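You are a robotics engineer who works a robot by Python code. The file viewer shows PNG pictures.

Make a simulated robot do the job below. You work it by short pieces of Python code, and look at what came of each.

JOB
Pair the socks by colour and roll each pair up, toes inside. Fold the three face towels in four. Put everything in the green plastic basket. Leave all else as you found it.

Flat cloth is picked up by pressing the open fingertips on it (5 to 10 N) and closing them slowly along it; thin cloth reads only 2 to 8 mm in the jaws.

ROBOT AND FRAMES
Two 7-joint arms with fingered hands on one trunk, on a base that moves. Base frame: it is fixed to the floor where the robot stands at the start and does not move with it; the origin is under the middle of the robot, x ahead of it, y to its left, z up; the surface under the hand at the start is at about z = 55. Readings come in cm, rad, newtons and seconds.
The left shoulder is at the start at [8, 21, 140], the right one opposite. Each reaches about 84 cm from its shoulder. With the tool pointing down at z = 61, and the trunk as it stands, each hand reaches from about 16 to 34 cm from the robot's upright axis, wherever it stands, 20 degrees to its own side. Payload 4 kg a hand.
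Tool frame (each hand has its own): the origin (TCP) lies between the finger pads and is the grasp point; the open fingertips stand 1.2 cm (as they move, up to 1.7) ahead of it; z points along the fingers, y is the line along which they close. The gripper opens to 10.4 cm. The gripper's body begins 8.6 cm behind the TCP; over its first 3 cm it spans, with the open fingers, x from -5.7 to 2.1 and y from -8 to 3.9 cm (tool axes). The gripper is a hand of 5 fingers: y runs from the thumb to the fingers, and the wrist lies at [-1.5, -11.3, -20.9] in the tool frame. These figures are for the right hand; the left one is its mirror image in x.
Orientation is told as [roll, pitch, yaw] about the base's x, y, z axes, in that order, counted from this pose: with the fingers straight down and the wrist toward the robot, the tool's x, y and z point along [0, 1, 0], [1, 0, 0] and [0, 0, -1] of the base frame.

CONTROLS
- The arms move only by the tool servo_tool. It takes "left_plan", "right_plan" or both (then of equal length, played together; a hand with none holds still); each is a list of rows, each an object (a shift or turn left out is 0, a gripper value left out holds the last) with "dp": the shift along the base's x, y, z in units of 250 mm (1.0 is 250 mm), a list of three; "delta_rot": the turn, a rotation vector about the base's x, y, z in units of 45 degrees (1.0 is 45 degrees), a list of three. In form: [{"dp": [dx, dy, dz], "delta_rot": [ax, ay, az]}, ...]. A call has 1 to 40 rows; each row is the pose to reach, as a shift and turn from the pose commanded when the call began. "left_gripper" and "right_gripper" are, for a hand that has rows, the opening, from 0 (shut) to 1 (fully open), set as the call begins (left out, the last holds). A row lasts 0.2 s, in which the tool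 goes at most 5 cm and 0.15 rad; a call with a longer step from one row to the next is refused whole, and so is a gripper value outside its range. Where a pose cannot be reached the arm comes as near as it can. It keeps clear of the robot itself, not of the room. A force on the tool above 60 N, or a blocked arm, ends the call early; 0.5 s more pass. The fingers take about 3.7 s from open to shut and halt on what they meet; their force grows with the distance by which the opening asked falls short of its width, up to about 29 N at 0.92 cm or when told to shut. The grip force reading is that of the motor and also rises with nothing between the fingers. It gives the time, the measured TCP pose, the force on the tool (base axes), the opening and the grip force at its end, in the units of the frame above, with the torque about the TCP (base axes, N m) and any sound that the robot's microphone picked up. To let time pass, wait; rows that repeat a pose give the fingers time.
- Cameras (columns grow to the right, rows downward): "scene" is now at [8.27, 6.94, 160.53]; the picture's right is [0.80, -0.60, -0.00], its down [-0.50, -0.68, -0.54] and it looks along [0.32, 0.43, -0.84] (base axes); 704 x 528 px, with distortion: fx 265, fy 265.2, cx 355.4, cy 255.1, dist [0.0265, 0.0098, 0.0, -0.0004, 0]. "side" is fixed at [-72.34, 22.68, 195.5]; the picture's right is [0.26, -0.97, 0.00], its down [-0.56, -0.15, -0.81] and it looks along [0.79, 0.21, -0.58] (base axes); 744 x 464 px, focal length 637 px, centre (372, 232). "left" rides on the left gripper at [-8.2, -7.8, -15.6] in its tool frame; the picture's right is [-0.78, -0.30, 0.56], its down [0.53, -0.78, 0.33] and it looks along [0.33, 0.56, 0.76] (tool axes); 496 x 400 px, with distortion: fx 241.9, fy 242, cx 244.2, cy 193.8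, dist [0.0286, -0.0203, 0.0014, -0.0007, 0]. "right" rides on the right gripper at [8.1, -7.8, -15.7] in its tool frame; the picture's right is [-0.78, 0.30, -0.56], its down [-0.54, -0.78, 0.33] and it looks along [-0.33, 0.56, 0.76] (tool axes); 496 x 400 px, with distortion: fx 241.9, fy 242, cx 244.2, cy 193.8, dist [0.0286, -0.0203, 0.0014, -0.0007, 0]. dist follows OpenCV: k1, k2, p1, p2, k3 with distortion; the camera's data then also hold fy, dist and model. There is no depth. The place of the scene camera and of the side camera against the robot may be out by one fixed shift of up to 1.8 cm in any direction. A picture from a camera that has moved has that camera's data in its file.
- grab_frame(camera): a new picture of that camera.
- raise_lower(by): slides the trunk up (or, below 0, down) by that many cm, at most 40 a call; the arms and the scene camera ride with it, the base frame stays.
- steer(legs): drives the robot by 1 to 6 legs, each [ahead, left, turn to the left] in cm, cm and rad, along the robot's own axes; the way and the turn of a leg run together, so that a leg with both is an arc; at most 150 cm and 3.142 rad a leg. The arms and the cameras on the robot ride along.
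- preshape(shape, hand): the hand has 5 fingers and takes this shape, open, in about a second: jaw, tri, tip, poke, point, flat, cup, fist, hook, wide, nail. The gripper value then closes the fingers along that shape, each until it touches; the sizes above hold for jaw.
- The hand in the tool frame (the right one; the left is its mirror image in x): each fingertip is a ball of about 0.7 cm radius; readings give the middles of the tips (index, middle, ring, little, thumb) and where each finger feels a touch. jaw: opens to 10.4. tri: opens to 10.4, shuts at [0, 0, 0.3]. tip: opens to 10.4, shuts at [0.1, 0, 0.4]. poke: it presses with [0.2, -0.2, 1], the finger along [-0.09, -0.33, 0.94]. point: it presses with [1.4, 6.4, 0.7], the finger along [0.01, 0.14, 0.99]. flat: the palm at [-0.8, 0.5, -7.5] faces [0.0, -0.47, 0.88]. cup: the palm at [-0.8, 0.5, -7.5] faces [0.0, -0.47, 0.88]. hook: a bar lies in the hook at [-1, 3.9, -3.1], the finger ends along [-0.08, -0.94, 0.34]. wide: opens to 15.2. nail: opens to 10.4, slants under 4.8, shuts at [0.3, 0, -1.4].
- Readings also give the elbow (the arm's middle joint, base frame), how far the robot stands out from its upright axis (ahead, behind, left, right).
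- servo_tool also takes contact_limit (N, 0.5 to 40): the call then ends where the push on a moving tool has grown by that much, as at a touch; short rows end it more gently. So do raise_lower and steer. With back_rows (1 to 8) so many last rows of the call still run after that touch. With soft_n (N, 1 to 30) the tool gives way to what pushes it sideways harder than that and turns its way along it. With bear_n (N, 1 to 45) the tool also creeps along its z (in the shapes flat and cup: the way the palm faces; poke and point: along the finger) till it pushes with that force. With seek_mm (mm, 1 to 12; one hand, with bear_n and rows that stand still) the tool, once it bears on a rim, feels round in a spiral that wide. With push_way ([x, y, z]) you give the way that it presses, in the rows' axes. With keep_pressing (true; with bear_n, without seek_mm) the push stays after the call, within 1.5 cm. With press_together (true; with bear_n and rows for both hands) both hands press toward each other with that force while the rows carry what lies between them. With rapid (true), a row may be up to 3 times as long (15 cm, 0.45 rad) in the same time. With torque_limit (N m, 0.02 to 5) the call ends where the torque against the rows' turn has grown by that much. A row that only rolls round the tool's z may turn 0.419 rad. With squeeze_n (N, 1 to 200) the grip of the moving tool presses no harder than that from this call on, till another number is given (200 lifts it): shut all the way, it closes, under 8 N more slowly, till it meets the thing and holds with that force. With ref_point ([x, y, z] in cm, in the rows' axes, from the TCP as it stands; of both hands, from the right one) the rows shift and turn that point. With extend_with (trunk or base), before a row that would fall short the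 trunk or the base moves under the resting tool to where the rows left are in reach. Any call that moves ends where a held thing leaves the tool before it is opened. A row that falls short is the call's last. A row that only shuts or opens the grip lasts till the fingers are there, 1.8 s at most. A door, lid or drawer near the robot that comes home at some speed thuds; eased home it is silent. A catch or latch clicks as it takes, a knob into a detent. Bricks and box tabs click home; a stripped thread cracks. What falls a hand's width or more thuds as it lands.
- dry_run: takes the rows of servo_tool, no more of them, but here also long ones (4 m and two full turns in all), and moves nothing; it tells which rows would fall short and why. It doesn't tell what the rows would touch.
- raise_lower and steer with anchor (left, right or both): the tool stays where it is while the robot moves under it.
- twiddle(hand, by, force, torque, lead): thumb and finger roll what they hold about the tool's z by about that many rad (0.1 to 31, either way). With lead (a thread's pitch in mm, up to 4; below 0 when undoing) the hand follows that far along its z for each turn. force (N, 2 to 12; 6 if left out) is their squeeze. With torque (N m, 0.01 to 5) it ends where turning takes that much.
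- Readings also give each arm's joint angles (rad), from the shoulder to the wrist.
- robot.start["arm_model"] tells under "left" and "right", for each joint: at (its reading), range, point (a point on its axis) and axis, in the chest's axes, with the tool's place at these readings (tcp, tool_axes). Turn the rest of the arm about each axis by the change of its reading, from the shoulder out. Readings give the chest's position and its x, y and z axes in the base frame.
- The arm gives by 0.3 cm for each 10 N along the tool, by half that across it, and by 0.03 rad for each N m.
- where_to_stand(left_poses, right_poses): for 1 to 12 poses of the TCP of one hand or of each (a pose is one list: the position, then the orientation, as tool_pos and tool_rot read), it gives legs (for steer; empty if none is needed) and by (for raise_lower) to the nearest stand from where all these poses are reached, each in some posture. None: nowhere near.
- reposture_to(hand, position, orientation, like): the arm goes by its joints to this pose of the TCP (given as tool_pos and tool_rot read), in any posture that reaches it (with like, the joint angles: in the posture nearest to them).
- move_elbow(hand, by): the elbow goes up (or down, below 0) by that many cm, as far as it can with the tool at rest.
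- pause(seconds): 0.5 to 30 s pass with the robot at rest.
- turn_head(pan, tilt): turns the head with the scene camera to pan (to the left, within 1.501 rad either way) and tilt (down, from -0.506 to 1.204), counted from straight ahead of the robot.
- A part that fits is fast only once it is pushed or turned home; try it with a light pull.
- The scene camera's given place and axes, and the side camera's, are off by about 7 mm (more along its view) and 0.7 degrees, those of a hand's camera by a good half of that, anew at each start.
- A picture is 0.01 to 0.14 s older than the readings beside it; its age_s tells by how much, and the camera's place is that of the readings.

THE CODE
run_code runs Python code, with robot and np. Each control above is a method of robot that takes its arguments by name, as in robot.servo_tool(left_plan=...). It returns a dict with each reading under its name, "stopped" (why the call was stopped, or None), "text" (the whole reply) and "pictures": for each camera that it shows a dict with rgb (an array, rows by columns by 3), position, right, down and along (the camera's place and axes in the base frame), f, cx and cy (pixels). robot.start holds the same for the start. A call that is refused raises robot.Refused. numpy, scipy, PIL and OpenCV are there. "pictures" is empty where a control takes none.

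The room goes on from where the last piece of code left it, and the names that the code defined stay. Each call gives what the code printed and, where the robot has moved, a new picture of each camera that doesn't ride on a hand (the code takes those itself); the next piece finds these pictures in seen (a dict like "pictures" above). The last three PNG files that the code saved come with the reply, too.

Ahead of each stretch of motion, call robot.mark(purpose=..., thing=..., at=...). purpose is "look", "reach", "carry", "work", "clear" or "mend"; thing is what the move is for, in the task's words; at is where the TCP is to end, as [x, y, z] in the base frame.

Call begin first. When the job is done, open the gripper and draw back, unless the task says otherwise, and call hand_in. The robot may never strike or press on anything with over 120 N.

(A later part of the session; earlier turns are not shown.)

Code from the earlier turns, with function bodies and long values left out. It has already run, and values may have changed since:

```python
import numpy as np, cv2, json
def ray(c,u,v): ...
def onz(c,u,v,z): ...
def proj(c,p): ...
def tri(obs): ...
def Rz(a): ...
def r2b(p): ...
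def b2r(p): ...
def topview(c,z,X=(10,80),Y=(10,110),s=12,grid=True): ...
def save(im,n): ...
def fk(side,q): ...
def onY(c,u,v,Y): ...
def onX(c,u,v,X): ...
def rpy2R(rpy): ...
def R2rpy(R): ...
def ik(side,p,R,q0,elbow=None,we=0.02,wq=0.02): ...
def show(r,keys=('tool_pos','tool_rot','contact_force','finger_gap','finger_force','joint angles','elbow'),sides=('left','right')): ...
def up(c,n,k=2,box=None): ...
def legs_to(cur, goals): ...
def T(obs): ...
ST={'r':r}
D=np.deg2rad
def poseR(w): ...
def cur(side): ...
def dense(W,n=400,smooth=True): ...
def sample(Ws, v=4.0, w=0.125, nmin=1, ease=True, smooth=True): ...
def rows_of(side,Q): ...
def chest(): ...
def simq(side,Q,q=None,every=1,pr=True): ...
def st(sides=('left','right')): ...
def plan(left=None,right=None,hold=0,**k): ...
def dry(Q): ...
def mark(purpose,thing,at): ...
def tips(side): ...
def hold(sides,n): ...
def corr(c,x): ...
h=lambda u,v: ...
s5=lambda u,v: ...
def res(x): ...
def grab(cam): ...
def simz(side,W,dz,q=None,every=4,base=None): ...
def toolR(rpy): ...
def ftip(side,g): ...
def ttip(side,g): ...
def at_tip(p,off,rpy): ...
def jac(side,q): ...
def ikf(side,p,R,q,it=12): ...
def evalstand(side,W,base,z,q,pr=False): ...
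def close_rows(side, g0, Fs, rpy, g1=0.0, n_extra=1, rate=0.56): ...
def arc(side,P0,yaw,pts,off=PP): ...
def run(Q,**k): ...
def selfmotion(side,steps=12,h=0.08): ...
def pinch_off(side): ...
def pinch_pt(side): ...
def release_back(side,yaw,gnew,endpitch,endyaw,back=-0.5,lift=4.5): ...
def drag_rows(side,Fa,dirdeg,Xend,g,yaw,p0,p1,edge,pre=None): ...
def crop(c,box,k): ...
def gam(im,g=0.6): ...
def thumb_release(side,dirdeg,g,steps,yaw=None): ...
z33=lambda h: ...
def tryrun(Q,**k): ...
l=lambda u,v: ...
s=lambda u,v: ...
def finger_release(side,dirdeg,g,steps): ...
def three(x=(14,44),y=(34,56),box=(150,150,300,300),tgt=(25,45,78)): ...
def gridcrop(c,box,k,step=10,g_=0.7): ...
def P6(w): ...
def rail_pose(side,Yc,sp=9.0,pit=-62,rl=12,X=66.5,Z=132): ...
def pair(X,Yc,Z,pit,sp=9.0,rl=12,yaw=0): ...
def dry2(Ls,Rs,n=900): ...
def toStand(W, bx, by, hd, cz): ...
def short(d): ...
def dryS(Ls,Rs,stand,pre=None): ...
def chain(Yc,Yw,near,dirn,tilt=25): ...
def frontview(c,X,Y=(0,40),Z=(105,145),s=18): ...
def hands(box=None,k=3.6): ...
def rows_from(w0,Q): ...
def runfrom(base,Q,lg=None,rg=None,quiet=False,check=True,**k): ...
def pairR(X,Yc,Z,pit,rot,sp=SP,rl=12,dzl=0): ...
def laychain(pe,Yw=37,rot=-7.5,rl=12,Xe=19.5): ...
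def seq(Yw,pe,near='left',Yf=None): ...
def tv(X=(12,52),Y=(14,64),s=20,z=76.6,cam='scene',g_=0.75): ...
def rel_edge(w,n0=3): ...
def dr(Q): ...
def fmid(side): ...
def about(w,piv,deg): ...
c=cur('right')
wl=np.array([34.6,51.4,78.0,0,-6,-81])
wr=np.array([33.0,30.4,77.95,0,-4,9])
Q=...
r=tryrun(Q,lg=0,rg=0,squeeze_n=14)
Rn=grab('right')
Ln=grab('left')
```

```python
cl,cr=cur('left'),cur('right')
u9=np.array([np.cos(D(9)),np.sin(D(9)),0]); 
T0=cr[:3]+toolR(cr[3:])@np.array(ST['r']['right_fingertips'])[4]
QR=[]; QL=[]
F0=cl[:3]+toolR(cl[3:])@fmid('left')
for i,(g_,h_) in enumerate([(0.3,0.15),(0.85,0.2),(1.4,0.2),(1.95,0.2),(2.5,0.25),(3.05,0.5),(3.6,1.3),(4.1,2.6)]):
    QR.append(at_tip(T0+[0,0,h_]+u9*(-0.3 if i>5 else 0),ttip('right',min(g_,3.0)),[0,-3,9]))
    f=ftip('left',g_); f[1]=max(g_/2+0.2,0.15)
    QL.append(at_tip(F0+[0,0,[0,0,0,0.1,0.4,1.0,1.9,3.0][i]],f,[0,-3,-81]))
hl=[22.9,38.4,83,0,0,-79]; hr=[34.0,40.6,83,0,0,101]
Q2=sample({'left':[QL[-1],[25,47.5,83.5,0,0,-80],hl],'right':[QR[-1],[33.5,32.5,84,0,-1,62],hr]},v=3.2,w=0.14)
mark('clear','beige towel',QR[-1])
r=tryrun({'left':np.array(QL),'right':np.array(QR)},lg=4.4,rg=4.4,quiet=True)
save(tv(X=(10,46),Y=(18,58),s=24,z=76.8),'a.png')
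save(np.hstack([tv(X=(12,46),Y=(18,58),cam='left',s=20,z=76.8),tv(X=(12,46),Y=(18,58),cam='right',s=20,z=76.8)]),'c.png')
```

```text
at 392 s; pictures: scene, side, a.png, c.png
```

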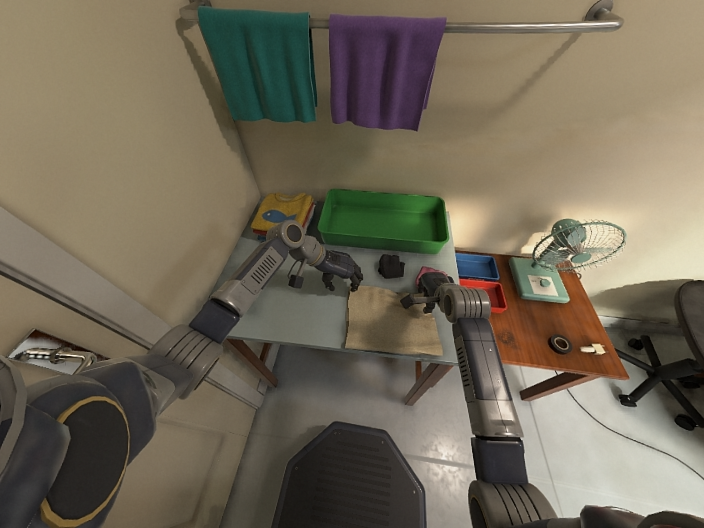

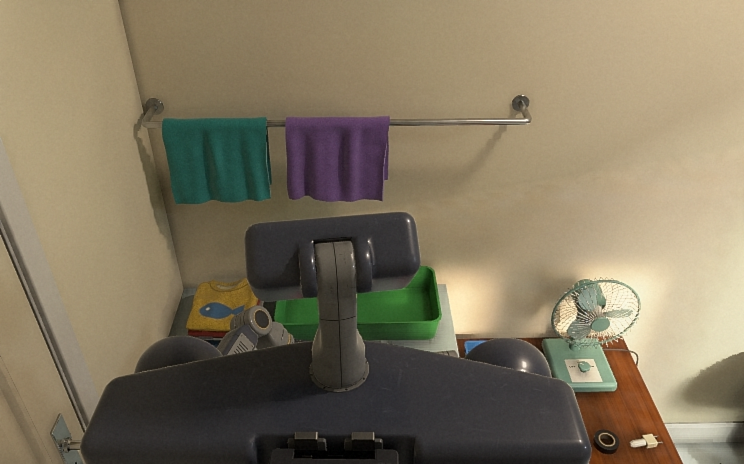

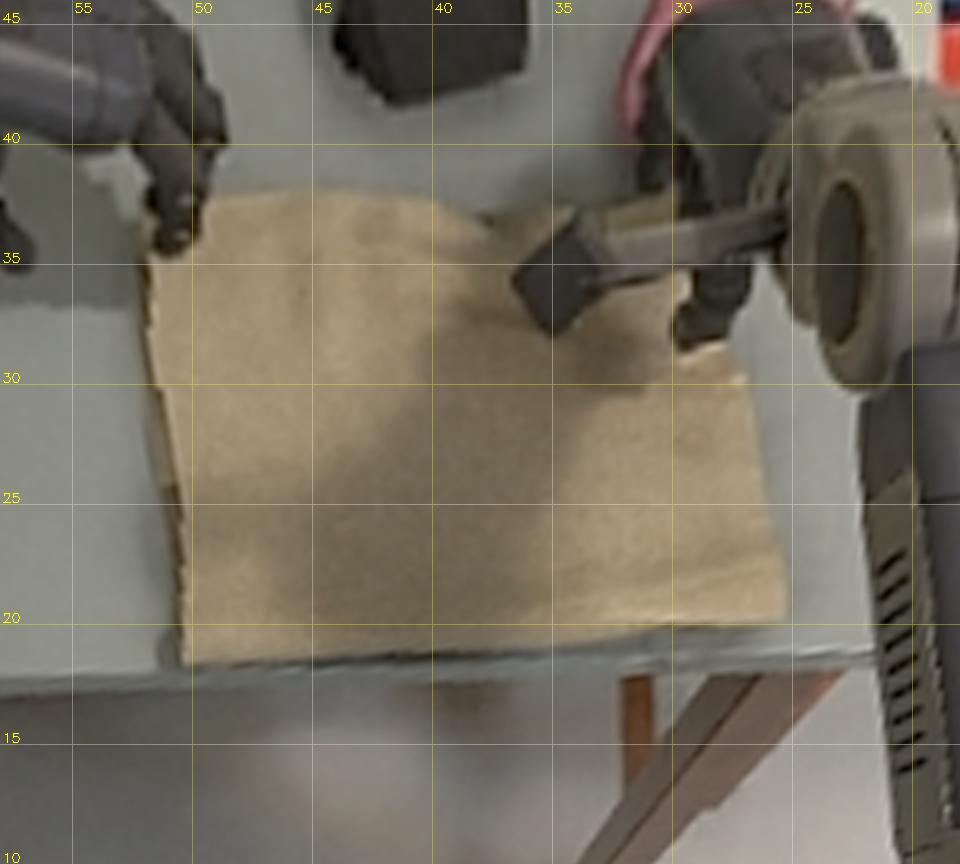

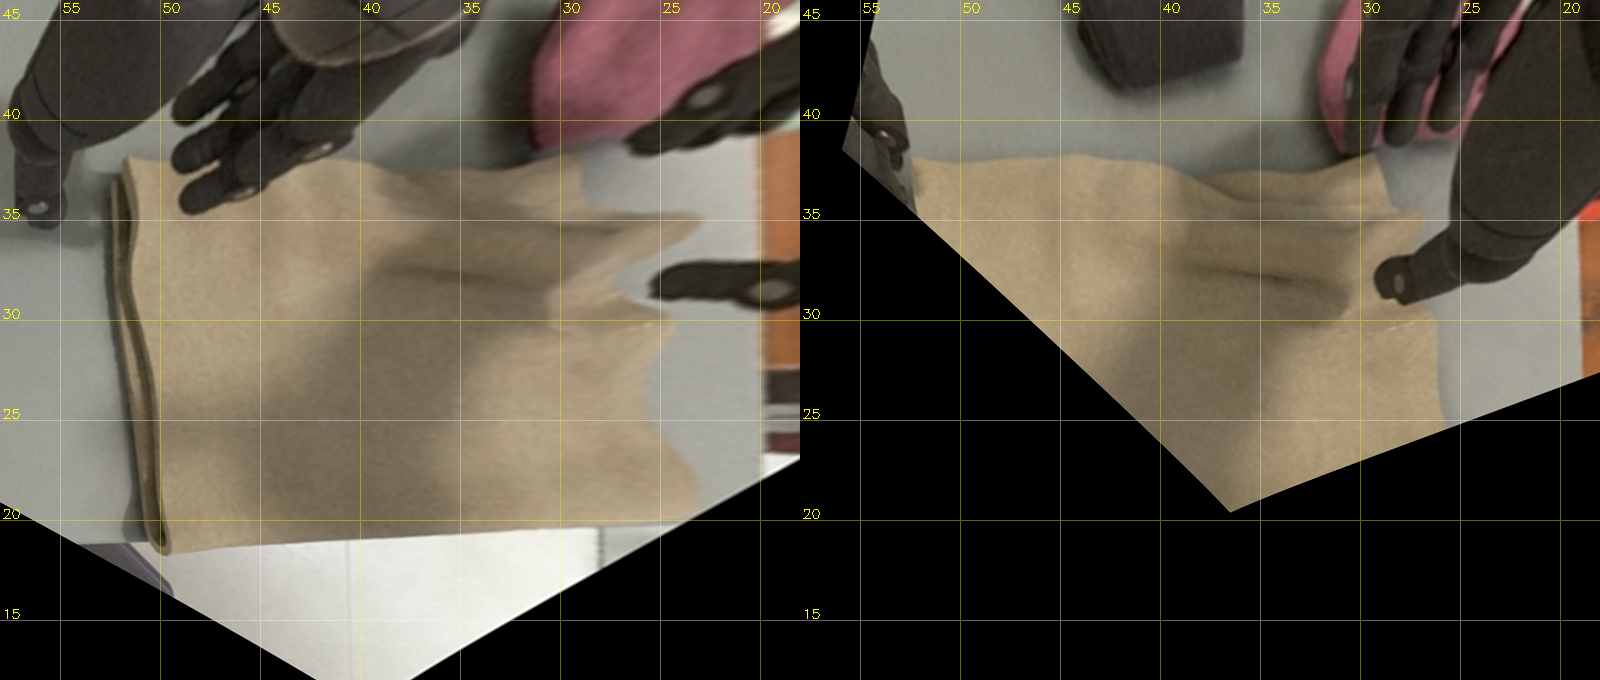

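```python
Rn=grab('right'); Ln=grab('left')
pc=proj(Ln,r2b([33,31,77.5]))[0]; pr2=proj(Rn,r2b([33,32,77.5]))[0]
save(np.hstack([gam(crop(Ln,(int(pc[0]-55),int(pc[1]-50),int(pc[0]+55),int(pc[1]+60)),7),0.8),gam(crop(Rn,(int(pr2[0]-77),int(pr2[1]-77),int(pr2[0]+77),int(pr2[1]+77)),5),0.8)]),'a.png')
st()
```

```text
t 392.5 stopped: None chest z 125.83
  left [34.2, 53.5, 80.9, -0.2, -3.0, -81.2] F [-0.0, -0.8, -1.9] gap 4.44 gf 0.1 q [0.52, 0.63, -0.9, 1.1, 1.14, -1.28, -1.28] elb [5.0, 75.0, 101.0]
  right [33.7, 30.3, 80.6, 0.0, -2.6, 9.0] F [-0.7, -1.7, -1.2] gap 4.28 gf 0.1 q [0.03, 0.11, -0.18, 1.57, 0.03, -0.99, -0.02] elb [-8.0, 23.0, 96.0]
at 392 s; pictures: a.png
```

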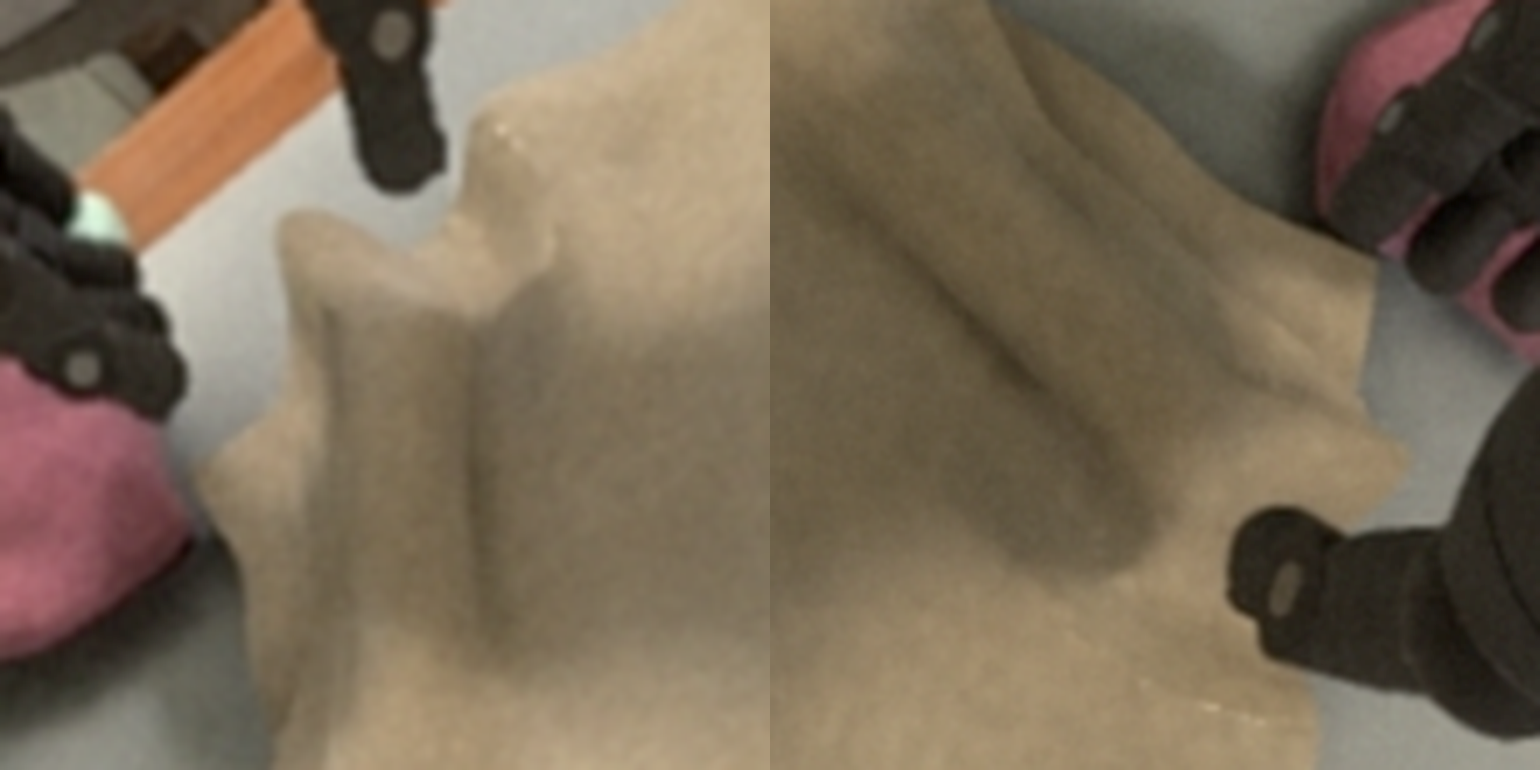

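```python
wl=np.array([22.5,38.1,77.68,0,-0.8,-82.5]); wr=np.array([33.8,39.75,77.68,0,-0.8,97.5])
mark('reach','beige towel',wr)
up4=np.array([0,0,3.6,0,0,0])
Q=plan(left=[[25,48,83.5,0,-1,-82],wl+up4+[0,1,0,0,0,0],wl],right=[[33.5,32.5,84,0,-1,60],wr+up4+[0,-1,0,0,0,-3],wr],v=3.2,w=0.14)
r=tryrun(Q,lg=4.8,rg=4.8)
if r is not None:
    r=run(hold(['left','right'],10),lg=0,rg=0,bear_n=7,squeeze_n=14)
    for s_ in ('left','right'): print(s_,np.array(r[s_+'_fingertips']).round(2).tolist())
    save(hands(),'a.png'); save(tv(X=(10,46),Y=(18,58),s=24,z=76.8),'b.png')
```

```text
t 395.7 stopped: None chest z 125.94
  left [22.5, 38.1, 77.8, 0.1, -0.7, -82.5] F [2.3, -0.2, 3.4] gap 4.76 gf 0.1 q [0.35, 0.38, -1.11, 1.36, 0.82, -1.06, -0.85] elb [0.0, 70.0, 98.0]
  right [33.8, 39.7, 77.8, -0.2, -0.6, 97.8] F [0.2, -1.5, 4.0] gap 4.67 gf 0.1 q [0.01, 0.64, -0.29, 0.81, 0.84, -1.42, -1.61] elb [7.0, 22.0, 101.0]
t 400.0 stopped: None chest z 125.92
  left [22.6, 38.0, 77.8, 0.2, -0.8, -82.6] F [1.1, -1.5, 6.8] gap 0.0 gf 14.0 q [0.34, 0.39, -1.11, 1.35, 0.82, -1.05, -0.85] elb [0.0, 70.0, 98.0]
  right [33.8, 39.8, 77.9, -0.3, -0.8, 97.8] F [-1.8, 0.2, 6.6] gap 0.0 gf 14.5 q [0.01, 0.64, -0.29, 0.81, 0.84, -1.42, -1.61] elb [7.0, 22.0, 101.0]
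left [[-0.74, 0.2, 0.43], [1.1, 0.5, 0.36], [2.75, 0.21, 0.15], [4.22, 0.17, -1.35], [0.1, -1.74, 0.27]]
right [[0.69, 0.34, 0.53], [-1.08, 0.62, 0.44], [-2.82, 0.04, 0.1], [-4.33, 0.22, -1.13], [0.03, -1.62, 0.31]]
at 400 s; pictures: scene, side, a.png, b.png
```

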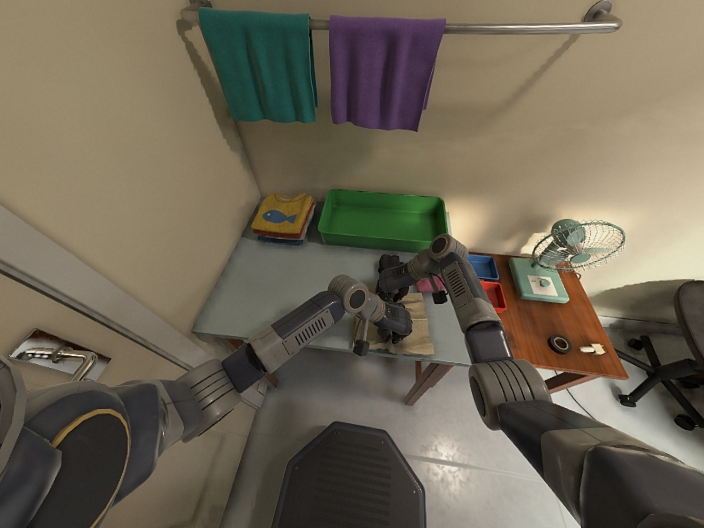

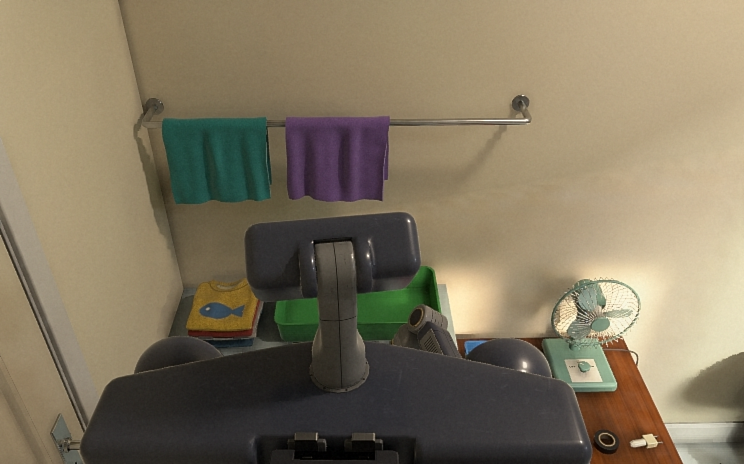

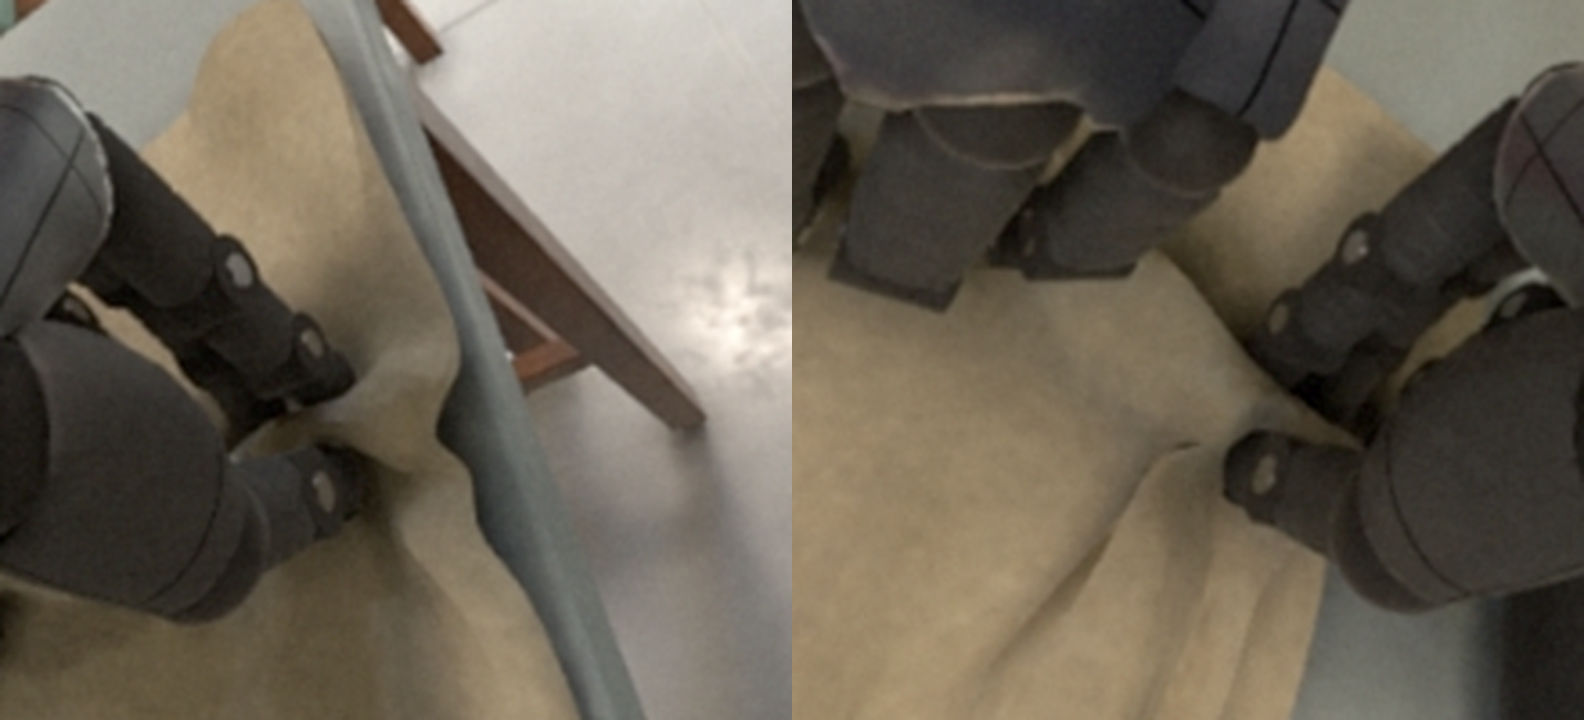

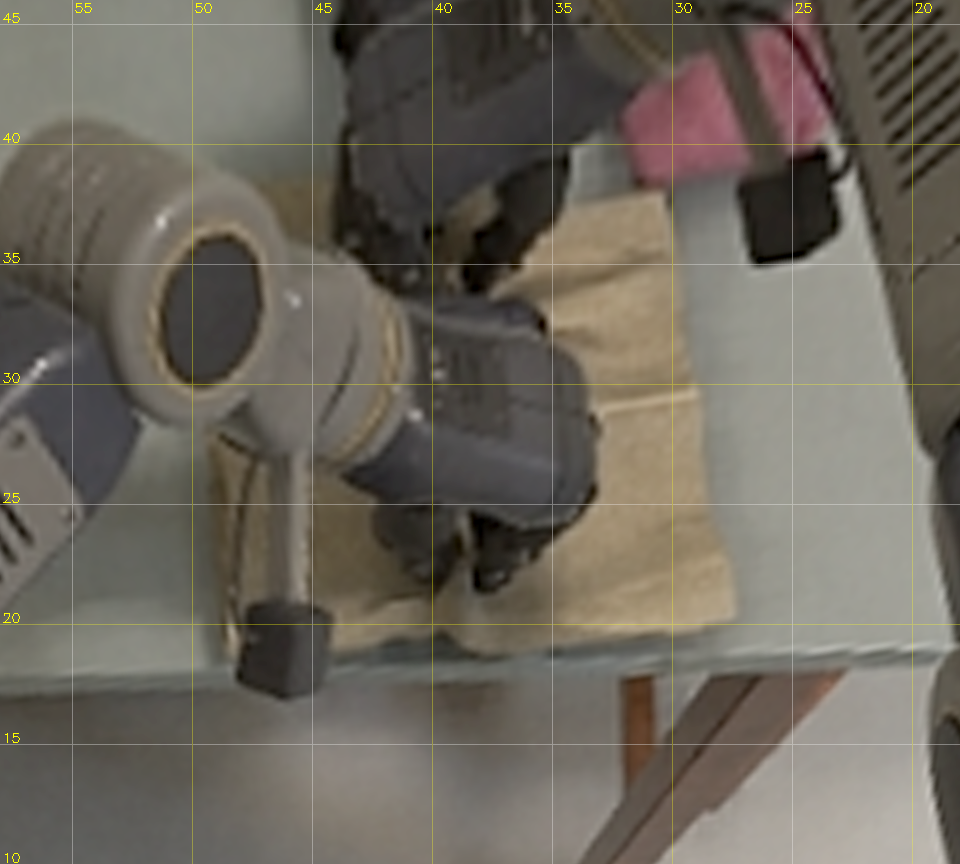

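```python
import inspect
st()
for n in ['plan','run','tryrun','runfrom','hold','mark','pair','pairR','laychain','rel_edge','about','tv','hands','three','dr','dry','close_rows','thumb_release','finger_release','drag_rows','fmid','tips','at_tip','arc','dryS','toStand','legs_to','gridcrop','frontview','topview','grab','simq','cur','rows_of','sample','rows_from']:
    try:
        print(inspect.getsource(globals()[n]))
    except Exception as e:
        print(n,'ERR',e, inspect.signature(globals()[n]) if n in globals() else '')
```

```text
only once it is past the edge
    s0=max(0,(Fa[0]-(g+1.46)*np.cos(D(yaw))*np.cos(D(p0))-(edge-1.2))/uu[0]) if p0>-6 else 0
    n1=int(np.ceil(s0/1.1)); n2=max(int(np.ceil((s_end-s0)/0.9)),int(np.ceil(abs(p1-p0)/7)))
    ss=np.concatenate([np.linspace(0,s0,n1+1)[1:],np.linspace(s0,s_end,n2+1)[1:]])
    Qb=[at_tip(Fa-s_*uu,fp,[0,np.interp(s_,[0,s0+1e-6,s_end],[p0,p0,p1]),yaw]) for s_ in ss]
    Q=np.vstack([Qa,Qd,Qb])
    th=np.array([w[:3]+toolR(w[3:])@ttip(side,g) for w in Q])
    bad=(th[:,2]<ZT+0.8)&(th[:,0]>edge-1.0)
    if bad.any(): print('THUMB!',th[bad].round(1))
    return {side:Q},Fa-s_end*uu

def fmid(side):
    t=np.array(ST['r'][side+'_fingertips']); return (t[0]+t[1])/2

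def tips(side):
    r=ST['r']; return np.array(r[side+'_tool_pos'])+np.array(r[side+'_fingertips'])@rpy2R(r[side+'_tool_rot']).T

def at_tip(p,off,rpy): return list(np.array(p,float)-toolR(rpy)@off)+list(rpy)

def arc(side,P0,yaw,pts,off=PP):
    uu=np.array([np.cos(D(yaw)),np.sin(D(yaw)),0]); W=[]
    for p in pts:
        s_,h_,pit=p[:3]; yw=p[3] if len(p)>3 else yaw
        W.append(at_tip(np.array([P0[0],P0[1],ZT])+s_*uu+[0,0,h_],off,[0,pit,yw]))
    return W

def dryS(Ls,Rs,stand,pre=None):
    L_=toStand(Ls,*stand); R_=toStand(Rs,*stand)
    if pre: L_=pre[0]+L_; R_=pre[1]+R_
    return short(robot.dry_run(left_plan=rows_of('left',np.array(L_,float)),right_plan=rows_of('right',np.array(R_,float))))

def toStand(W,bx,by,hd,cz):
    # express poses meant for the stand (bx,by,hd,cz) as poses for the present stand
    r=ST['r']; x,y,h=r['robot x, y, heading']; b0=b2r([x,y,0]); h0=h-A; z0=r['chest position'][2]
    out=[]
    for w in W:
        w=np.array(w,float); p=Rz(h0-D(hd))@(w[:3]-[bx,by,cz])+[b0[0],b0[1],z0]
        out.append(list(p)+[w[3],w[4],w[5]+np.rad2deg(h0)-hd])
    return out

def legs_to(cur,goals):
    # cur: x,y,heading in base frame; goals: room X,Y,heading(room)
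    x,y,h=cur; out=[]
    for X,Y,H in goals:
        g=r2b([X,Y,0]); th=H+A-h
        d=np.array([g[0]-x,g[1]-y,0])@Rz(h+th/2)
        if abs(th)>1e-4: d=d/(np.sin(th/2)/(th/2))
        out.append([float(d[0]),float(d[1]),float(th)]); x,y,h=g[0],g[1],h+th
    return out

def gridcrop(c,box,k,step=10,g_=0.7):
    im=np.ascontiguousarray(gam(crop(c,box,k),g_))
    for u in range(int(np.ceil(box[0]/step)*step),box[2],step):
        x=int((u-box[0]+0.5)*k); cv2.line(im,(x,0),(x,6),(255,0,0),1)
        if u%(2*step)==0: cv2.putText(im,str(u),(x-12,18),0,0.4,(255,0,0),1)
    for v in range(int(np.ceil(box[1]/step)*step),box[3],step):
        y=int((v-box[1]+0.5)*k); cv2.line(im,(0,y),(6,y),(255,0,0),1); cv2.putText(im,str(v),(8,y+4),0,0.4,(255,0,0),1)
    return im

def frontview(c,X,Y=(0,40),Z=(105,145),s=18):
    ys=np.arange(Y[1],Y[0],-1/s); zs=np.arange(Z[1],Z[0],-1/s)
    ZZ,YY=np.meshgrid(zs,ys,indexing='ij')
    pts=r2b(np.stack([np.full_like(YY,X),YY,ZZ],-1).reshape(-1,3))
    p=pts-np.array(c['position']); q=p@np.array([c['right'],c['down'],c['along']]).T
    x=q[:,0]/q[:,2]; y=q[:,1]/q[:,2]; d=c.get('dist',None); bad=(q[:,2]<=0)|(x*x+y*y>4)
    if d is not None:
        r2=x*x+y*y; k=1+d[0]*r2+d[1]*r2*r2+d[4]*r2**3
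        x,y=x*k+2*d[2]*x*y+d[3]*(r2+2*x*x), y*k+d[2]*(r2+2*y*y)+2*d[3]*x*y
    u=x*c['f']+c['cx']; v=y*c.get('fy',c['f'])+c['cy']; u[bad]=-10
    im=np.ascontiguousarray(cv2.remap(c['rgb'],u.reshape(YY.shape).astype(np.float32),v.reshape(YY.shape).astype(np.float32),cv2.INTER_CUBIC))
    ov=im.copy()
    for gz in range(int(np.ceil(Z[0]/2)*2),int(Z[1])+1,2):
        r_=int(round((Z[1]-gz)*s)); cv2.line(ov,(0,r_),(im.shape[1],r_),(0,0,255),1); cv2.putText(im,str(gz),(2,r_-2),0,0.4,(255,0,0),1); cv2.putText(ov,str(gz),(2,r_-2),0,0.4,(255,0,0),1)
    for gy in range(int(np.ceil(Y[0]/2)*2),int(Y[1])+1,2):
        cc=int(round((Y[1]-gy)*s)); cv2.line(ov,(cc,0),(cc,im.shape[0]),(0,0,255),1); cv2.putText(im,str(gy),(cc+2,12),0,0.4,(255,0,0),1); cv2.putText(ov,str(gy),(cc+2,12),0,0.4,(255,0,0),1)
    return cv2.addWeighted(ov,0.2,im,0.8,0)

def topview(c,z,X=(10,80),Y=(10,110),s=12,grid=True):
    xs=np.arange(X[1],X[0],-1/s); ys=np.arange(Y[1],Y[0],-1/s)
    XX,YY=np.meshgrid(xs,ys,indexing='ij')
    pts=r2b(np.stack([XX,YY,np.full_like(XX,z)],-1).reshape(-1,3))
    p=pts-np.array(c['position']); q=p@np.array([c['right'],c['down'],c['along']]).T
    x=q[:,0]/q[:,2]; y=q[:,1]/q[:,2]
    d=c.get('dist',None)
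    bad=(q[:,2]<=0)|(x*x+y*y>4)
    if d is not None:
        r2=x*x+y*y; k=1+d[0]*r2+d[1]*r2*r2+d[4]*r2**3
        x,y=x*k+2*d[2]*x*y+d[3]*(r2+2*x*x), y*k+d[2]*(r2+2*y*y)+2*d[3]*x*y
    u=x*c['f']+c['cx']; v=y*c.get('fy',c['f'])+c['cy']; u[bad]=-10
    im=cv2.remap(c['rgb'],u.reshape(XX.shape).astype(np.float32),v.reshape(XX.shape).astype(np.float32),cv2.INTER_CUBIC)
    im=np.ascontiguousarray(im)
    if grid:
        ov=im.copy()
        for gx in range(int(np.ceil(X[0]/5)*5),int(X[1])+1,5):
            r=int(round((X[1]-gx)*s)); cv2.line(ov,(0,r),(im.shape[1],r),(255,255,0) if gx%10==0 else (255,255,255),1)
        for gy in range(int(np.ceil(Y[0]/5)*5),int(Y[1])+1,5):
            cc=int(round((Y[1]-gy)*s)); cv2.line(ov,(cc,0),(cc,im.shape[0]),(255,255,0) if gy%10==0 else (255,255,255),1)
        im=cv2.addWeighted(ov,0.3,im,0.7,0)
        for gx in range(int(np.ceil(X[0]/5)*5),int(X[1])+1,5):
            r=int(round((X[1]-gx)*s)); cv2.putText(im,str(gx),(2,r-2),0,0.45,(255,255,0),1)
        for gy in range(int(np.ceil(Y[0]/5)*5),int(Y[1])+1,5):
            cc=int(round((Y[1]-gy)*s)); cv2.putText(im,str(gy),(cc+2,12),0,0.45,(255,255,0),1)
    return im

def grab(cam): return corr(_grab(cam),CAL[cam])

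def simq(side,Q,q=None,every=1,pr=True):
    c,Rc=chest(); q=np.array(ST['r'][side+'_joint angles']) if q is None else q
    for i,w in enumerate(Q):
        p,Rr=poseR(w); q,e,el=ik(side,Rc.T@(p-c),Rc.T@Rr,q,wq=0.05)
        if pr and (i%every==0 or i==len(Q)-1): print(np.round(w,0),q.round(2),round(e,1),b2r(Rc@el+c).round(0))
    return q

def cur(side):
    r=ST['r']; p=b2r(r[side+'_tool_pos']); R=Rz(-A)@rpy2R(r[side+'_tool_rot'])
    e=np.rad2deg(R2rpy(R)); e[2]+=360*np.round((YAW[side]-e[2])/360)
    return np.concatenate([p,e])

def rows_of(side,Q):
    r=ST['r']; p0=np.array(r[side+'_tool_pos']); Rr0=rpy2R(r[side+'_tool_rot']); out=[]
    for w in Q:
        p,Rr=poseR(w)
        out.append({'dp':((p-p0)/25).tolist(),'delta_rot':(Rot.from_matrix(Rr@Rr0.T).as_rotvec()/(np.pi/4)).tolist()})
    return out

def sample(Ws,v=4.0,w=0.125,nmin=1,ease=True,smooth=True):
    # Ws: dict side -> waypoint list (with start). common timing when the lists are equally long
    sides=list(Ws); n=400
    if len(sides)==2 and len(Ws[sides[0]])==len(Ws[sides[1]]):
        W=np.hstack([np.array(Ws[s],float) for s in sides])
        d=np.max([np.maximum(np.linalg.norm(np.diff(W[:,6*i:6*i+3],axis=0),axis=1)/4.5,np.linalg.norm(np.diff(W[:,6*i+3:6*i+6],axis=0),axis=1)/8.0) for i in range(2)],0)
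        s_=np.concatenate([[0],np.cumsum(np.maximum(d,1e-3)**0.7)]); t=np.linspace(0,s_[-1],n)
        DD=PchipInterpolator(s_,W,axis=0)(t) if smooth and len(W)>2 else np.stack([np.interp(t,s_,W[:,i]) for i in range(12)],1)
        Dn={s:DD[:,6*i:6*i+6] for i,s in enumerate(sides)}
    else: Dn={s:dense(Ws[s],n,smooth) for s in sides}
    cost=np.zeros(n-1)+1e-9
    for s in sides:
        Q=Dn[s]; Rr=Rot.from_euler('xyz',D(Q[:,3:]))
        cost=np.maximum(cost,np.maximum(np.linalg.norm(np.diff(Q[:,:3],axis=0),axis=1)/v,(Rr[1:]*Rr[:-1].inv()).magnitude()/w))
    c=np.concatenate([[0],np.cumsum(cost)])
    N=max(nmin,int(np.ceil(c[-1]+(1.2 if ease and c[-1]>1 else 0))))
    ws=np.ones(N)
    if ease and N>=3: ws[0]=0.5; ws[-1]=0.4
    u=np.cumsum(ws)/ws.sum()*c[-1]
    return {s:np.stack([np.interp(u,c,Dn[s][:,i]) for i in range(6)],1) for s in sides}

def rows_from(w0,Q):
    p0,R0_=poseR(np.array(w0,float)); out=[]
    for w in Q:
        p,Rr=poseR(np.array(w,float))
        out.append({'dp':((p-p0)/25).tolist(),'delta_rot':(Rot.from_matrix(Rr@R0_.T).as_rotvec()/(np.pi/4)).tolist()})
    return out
at 400 s; pictures: none, as the robot has not moved
```

```python
st()
```

```text
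t 400.0 stopped: None chest z 125.92
  left [22.6, 38.0, 77.8, 0.2, -0.8, -82.6] F [1.1, -1.5, 6.8] gap 0.0 gf 14.0 q [0.34, 0.39, -1.11, 1.35, 0.82, -1.05, -0.85] elb [0.0, 70.0, 98.0]
  right [33.8, 39.8, 77.9, -0.3, -0.8, 97.8] F [-1.8, 0.2, 6.6] gap 0.0 gf 14.5 q [0.01, 0.64, -0.29, 0.81, 0.84, -1.42, -1.61] elb [7.0, 22.0, 101.0]
at 400 s; pictures: none, as the robot has not moved
```

```python
c=grab('scene'); save('a.png',topview(c,77,X=(12,60),Y=(14,70),s=14)) if True else None
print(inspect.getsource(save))
```

```text
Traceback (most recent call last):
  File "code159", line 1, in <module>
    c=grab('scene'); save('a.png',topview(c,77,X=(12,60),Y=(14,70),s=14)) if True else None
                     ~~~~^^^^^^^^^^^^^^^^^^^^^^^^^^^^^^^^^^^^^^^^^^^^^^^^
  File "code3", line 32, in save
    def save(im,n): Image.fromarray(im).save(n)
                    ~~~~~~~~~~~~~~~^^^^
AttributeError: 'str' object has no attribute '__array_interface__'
at 400 s; pictures: none, as the robot has not moved
```

```python
c=grab('scene'); save(gam(topview(c,77,X=(12,60),Y=(14,70),s=14),0.75),'a.png'); save(c['rgb'],'b.png'); save(grab('side')['rgb'],'c.png')
```

```text
at 400 s; pictures: a.png, b.png, c.png
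```

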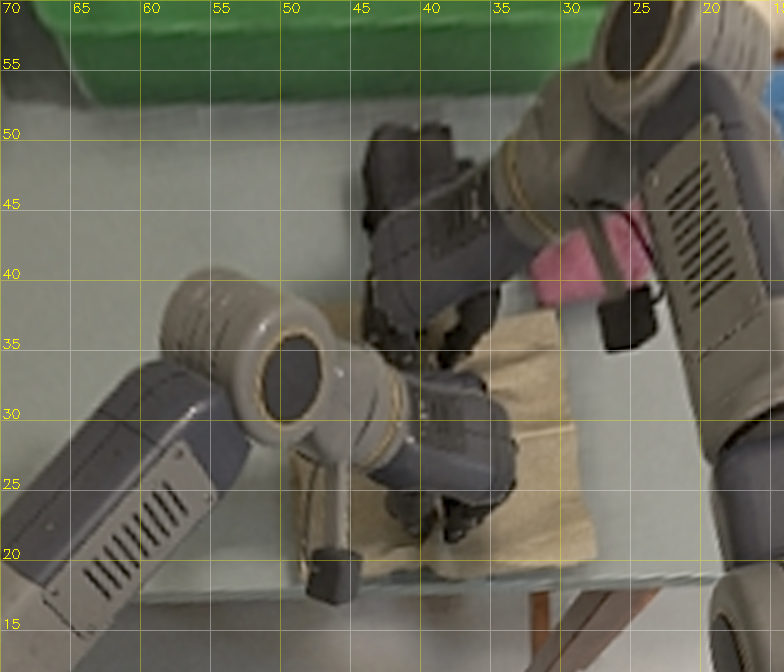

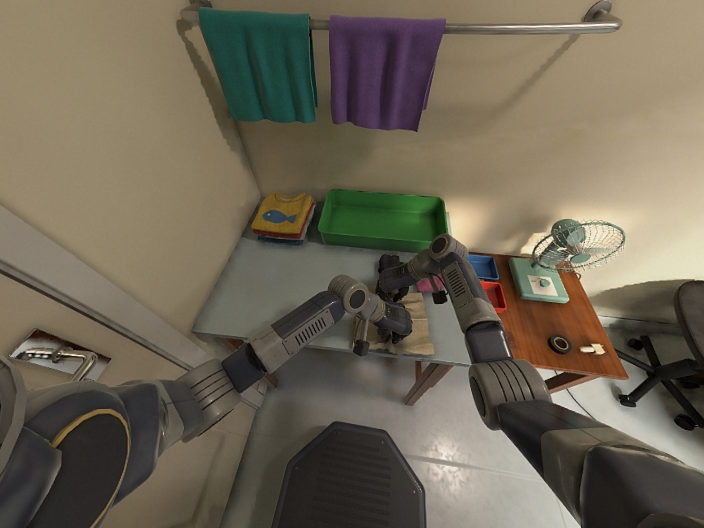

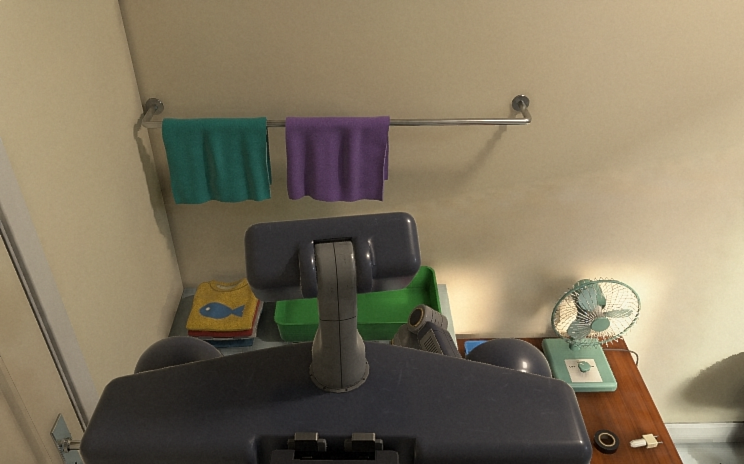

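```python
L0=cur('left'); R0=cur('right'); print(L0.round(2),R0.round(2))
span=np.linalg.norm((R0-L0)[:2]); print(span)
def cross(Xn,Y,Z,rot=0,tilt=0,span=span,dzr=0.0):
    u=np.array([np.cos(D(rot)),np.sin(D(rot))])*span/2; c=np.array([Xn+span/2,Y])
    return [c[0]-u[0],c[1]-u[1],Z,0,tilt,-91.5+rot],[c[0]+u[0],c[1]+u[1],Z+dzr,0,-tilt,88.8+rot]
ups=[cross(22.5,38.9,80.5,9),cross(21.8,39.2,85.5,6),cross(20.1,39.5,91,0)]
lay=[cross(20.1,35.3,88.3,0,4),cross(20.1,28,82.8,0,12),cross(20.1,23.5,79.6,0,17),cross(20.1,21.5,78.2,0,20)]
Q=plan(left=[a for a,b in ups+lay],right=[b for a,b in ups+lay],v=2.0)
dry(Q)
_=simq('left',Q['left'],every=4); _=simq('right',Q['right'],every=4)
print([ (j['range']) for j in robot.start['arm_model']['right']['joints']] if 'joints' in robot.start['arm_model']['right'] else robot.start['arm_model']['right'])
```

```text
[ 22.6   37.99  77.79   0.23  -0.8  -82.57] [33.85 39.79 77.87 -0.29 -0.8  97.8 ]
11.385086736604165
Traceback (most recent call last):
  File "code161", line 8, in <module>
    Q=plan(left=[a for a,b in ups+lay],right=[b for a,b in ups+lay],v=2.0)
  File "code10", line 58, in plan
    Ws={s:[cur(s)]+[np.array(x,float) for x in w] for s,w in (('left',left),('right',right)) if w is not None}
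           ~~~^^^
  File "code10", line 9, in cur
    r=ST['r']; p=b2r(r[side+'_tool_pos']); R=Rz(-A)@rpy2R(r[side+'_tool_rot'])
                                                    ~~~~~^^^^^^^^^^^^^^^^^^^^^
  File "code5", line 4, in rpy2R
    def rpy2R(rpy): return Rot.from_euler('xyz',rpy).as_matrix()@R0
                           ~~~~~~~~~~~~~~~~~~~~~~~~~~~~~~~~~~~~~^~~
ValueError: matmul: Input operand 1 has a mismatch in its core dimension 0, with gufunc signature (n?,k),(k,m?)->(n?,m?) (size 6 is different from 3)
at 400 s; pictures: none, as the robot has not moved
```

```python
R0=np.array([[0,1,0],[1,0,0],[0,0,-1]],float)
print(cur('left').round(2),cur('right').round(2))
import types
used=set()
for k_,f_ in list(globals().items()):
    if isinstance(f_,types.FunctionType) and f_.__globals__ is globals():
        for nm in f_.__code__.co_names:
            if nm in globals() and not isinstance(globals()[nm],(types.FunctionType,types.ModuleType)): used.add(nm)
print(sorted(used))
Q=plan(left=[a for a,b in ups+lay],right=[b for a,b in ups+lay],v=2.0)
dry(Q)
_=simq('left',Q['left'],every=4); _=simq('right',Q['right'],every=4)
am=robot.start['arm_model']['right']; print(type(am), am.keys() if hasattr(am,'keys') else am)
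```

```text
[ 22.6   37.99  77.79   0.23  -0.8  -82.57] [33.85 39.79 77.87 -0.29 -0.8  97.8 ]
['A', 'AM', 'CAL', 'D', 'LIM', 'PchipInterpolator', 'R0', 'Rot', 'ST', 'YAW', 'ZT', 'cams', 'names', 'obs', 'robot', 'tipobs', 'x']
rows 20 every row is in reach
left fingertips at the last pose, as now bent (base frame): [[13.2, 25.8, 77.3], [15.0, 25.9, 77.2], [16.6, 26.5, 77.6], [18.1, 26.3, 78.9], [13.5, 27.6, 78.1]]
right fingertips at the last pose, as now bent (base frame): [[24.2, 29.1, 77.5], [25.9, 29.7, 77.6], [27.7, 29.4, 77.7], [29.2, 29.5, 79.0], [25.2, 27.3, 77.0]]
[ 23.  38.  79.   0.  -0. -83.] [ 0.34  0.4  -1.1   1.37  0.82 -1.08 -0.83] 0.0 [ 1. 70. 98.]
[ 22.  39.  86.   0.   0. -86.] [ 0.36  0.48 -1.09  1.58  0.86 -1.3  -0.74] 0.0 [ 2. 71. 99.]
[ 20.  37.  90.   0.   2. -92.] [ 0.28  0.57 -1.08  1.63  0.91 -1.4  -0.67] 0.0 [  5.  71. 100.]
[ 20.  31.  85.   0.   8. -92.] [-0.02  0.68 -1.08  1.37  0.84 -1.27 -0.53] 0.0 [  9.  66. 102.]
[ 20.  25.  81.   0.  15. -92.] [-0.36  0.82 -1.06  0.99  0.86 -1.14 -0.46] 0.0 [ 11.  59. 105.]
[ 20.  22.  78.   0.  20. -92.] [-0.62  0.94 -1.02  0.63  0.93 -1.07 -0.49] 0.0 [ 11.  53. 107.]
[34. 40. 79. -0. -0. 98.] [ 0.01  0.65 -0.29  0.83  0.83 -1.44 -1.58] 0.0 [  8.  22. 101.]
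[33. 40. 86.  0.  0. 94.] [ 0.03  0.63 -0.29  1.12  0.81 -1.61 -1.36] 0.0 [  7.  22. 100.]
[31. 37. 90.  0. -2. 89.] [ 0.1   0.56 -0.25  1.33  0.81 -1.7  -1.25] 0.0 [ 5. 21. 99.]
[31. 31. 85.  0. -8. 89.] [ 0.25  0.51 -0.18  1.19  0.88 -1.7  -1.53] 0.0 [ 3. 19. 99.]
[ 31.  25.  81.   0. -15.  89.] [ 0.38  0.56 -0.13  0.91  0.94 -1.71 -1.82] 0.0 [ 4. 17. 99.]
[ 31.  22.  78.   0. -20.  89.] [ 0.46  0.66 -0.1   0.62  0.97 -1.71 -2.04] 0.0 [  6.  15. 101.]
<class 'dict'> dict_keys(['at', 'range', 'point', 'axis', 'slides', 'tcp', 'tool_axes'])
at 400 s; pictures: scene, side
```

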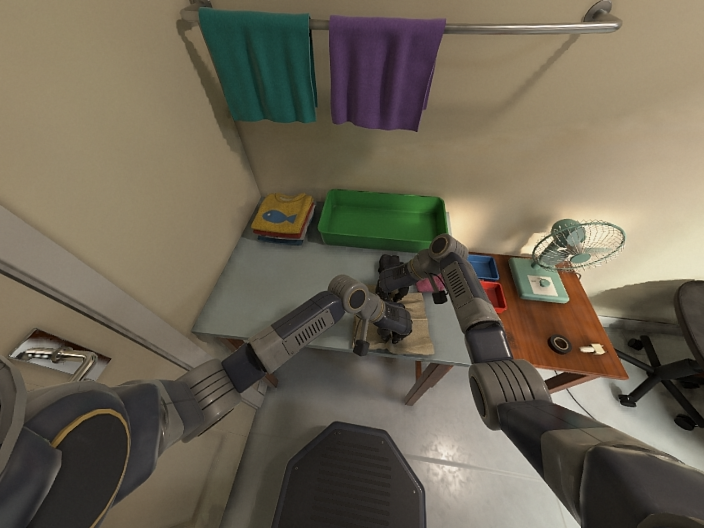

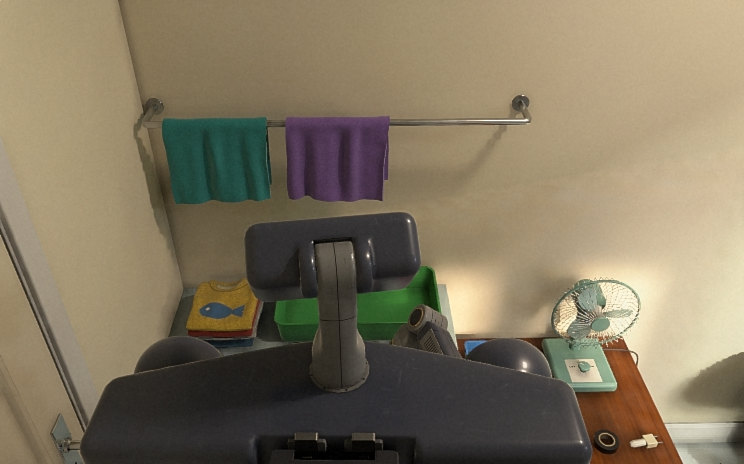

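```python
ups=[cross(22.5,38.9,80.5,9),cross(21.9,39.2,85.5,6),cross(20.5,39.5,91,0)]
mark('work','beige face towel',ups[-1][0])
Q=plan(left=[a for a,b in ups],right=[b for a,b in ups],v=1.6)
r=tryrun(Q,lg=0,rg=0,squeeze_n=14)
c=grab('scene'); save(np.hstack([gam(crop(c,(330,230,470,370),5),0.7),gam(topview(c,80,X=(12,47),Y=(20,55),s=20),0.75)[:700]]),'a.png')
save(np.hstack([gam(grab('left')['rgb'],0.7),gam(grab('right')['rgb'],0.7)]),'b.png')
for s in ('left','right'):
    t=np.array(ST['r'][s+'_fingertips']); print(s,np.linalg.norm(t[0]-t[4]).round(2),t.round(2).tolist())
```

```text
t 402.5 stopped: None chest z 125.92
  left [20.4, 39.6, 90.6, -0.3, 0.0, -91.5] F [2.9, 0.1, -1.6] gap 0.0 gf 14.2 q [0.35, 0.53, -1.05, 1.68, 0.93, -1.45, -0.73] elb [4.0, 71.0, 100.0]
  right [31.9, 39.4, 90.7, -0.0, -0.1, 88.7] F [-1.9, -0.6, -1.0] gap 0.0 gf 13.8 q [0.05, 0.59, -0.26, 1.34, 0.78, -1.7, -1.18] elb [6.0, 22.0, 100.0]
left 2.01 [[-0.84, 0.36, 0.49], [1.1, 0.5, 0.36], [2.75, 0.21, 0.15], [4.22, 0.17, -1.35], [-0.03, -1.47, 0.34]]
right 1.91 [[0.69, 0.34, 0.53], [-1.08, 0.48, 0.49], [-2.82, 0.04, 0.1], [-4.33, 0.22, -1.13], [-0.07, -1.4, 0.32]]
at 403 s; pictures: scene, side, a.png, b.png
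```

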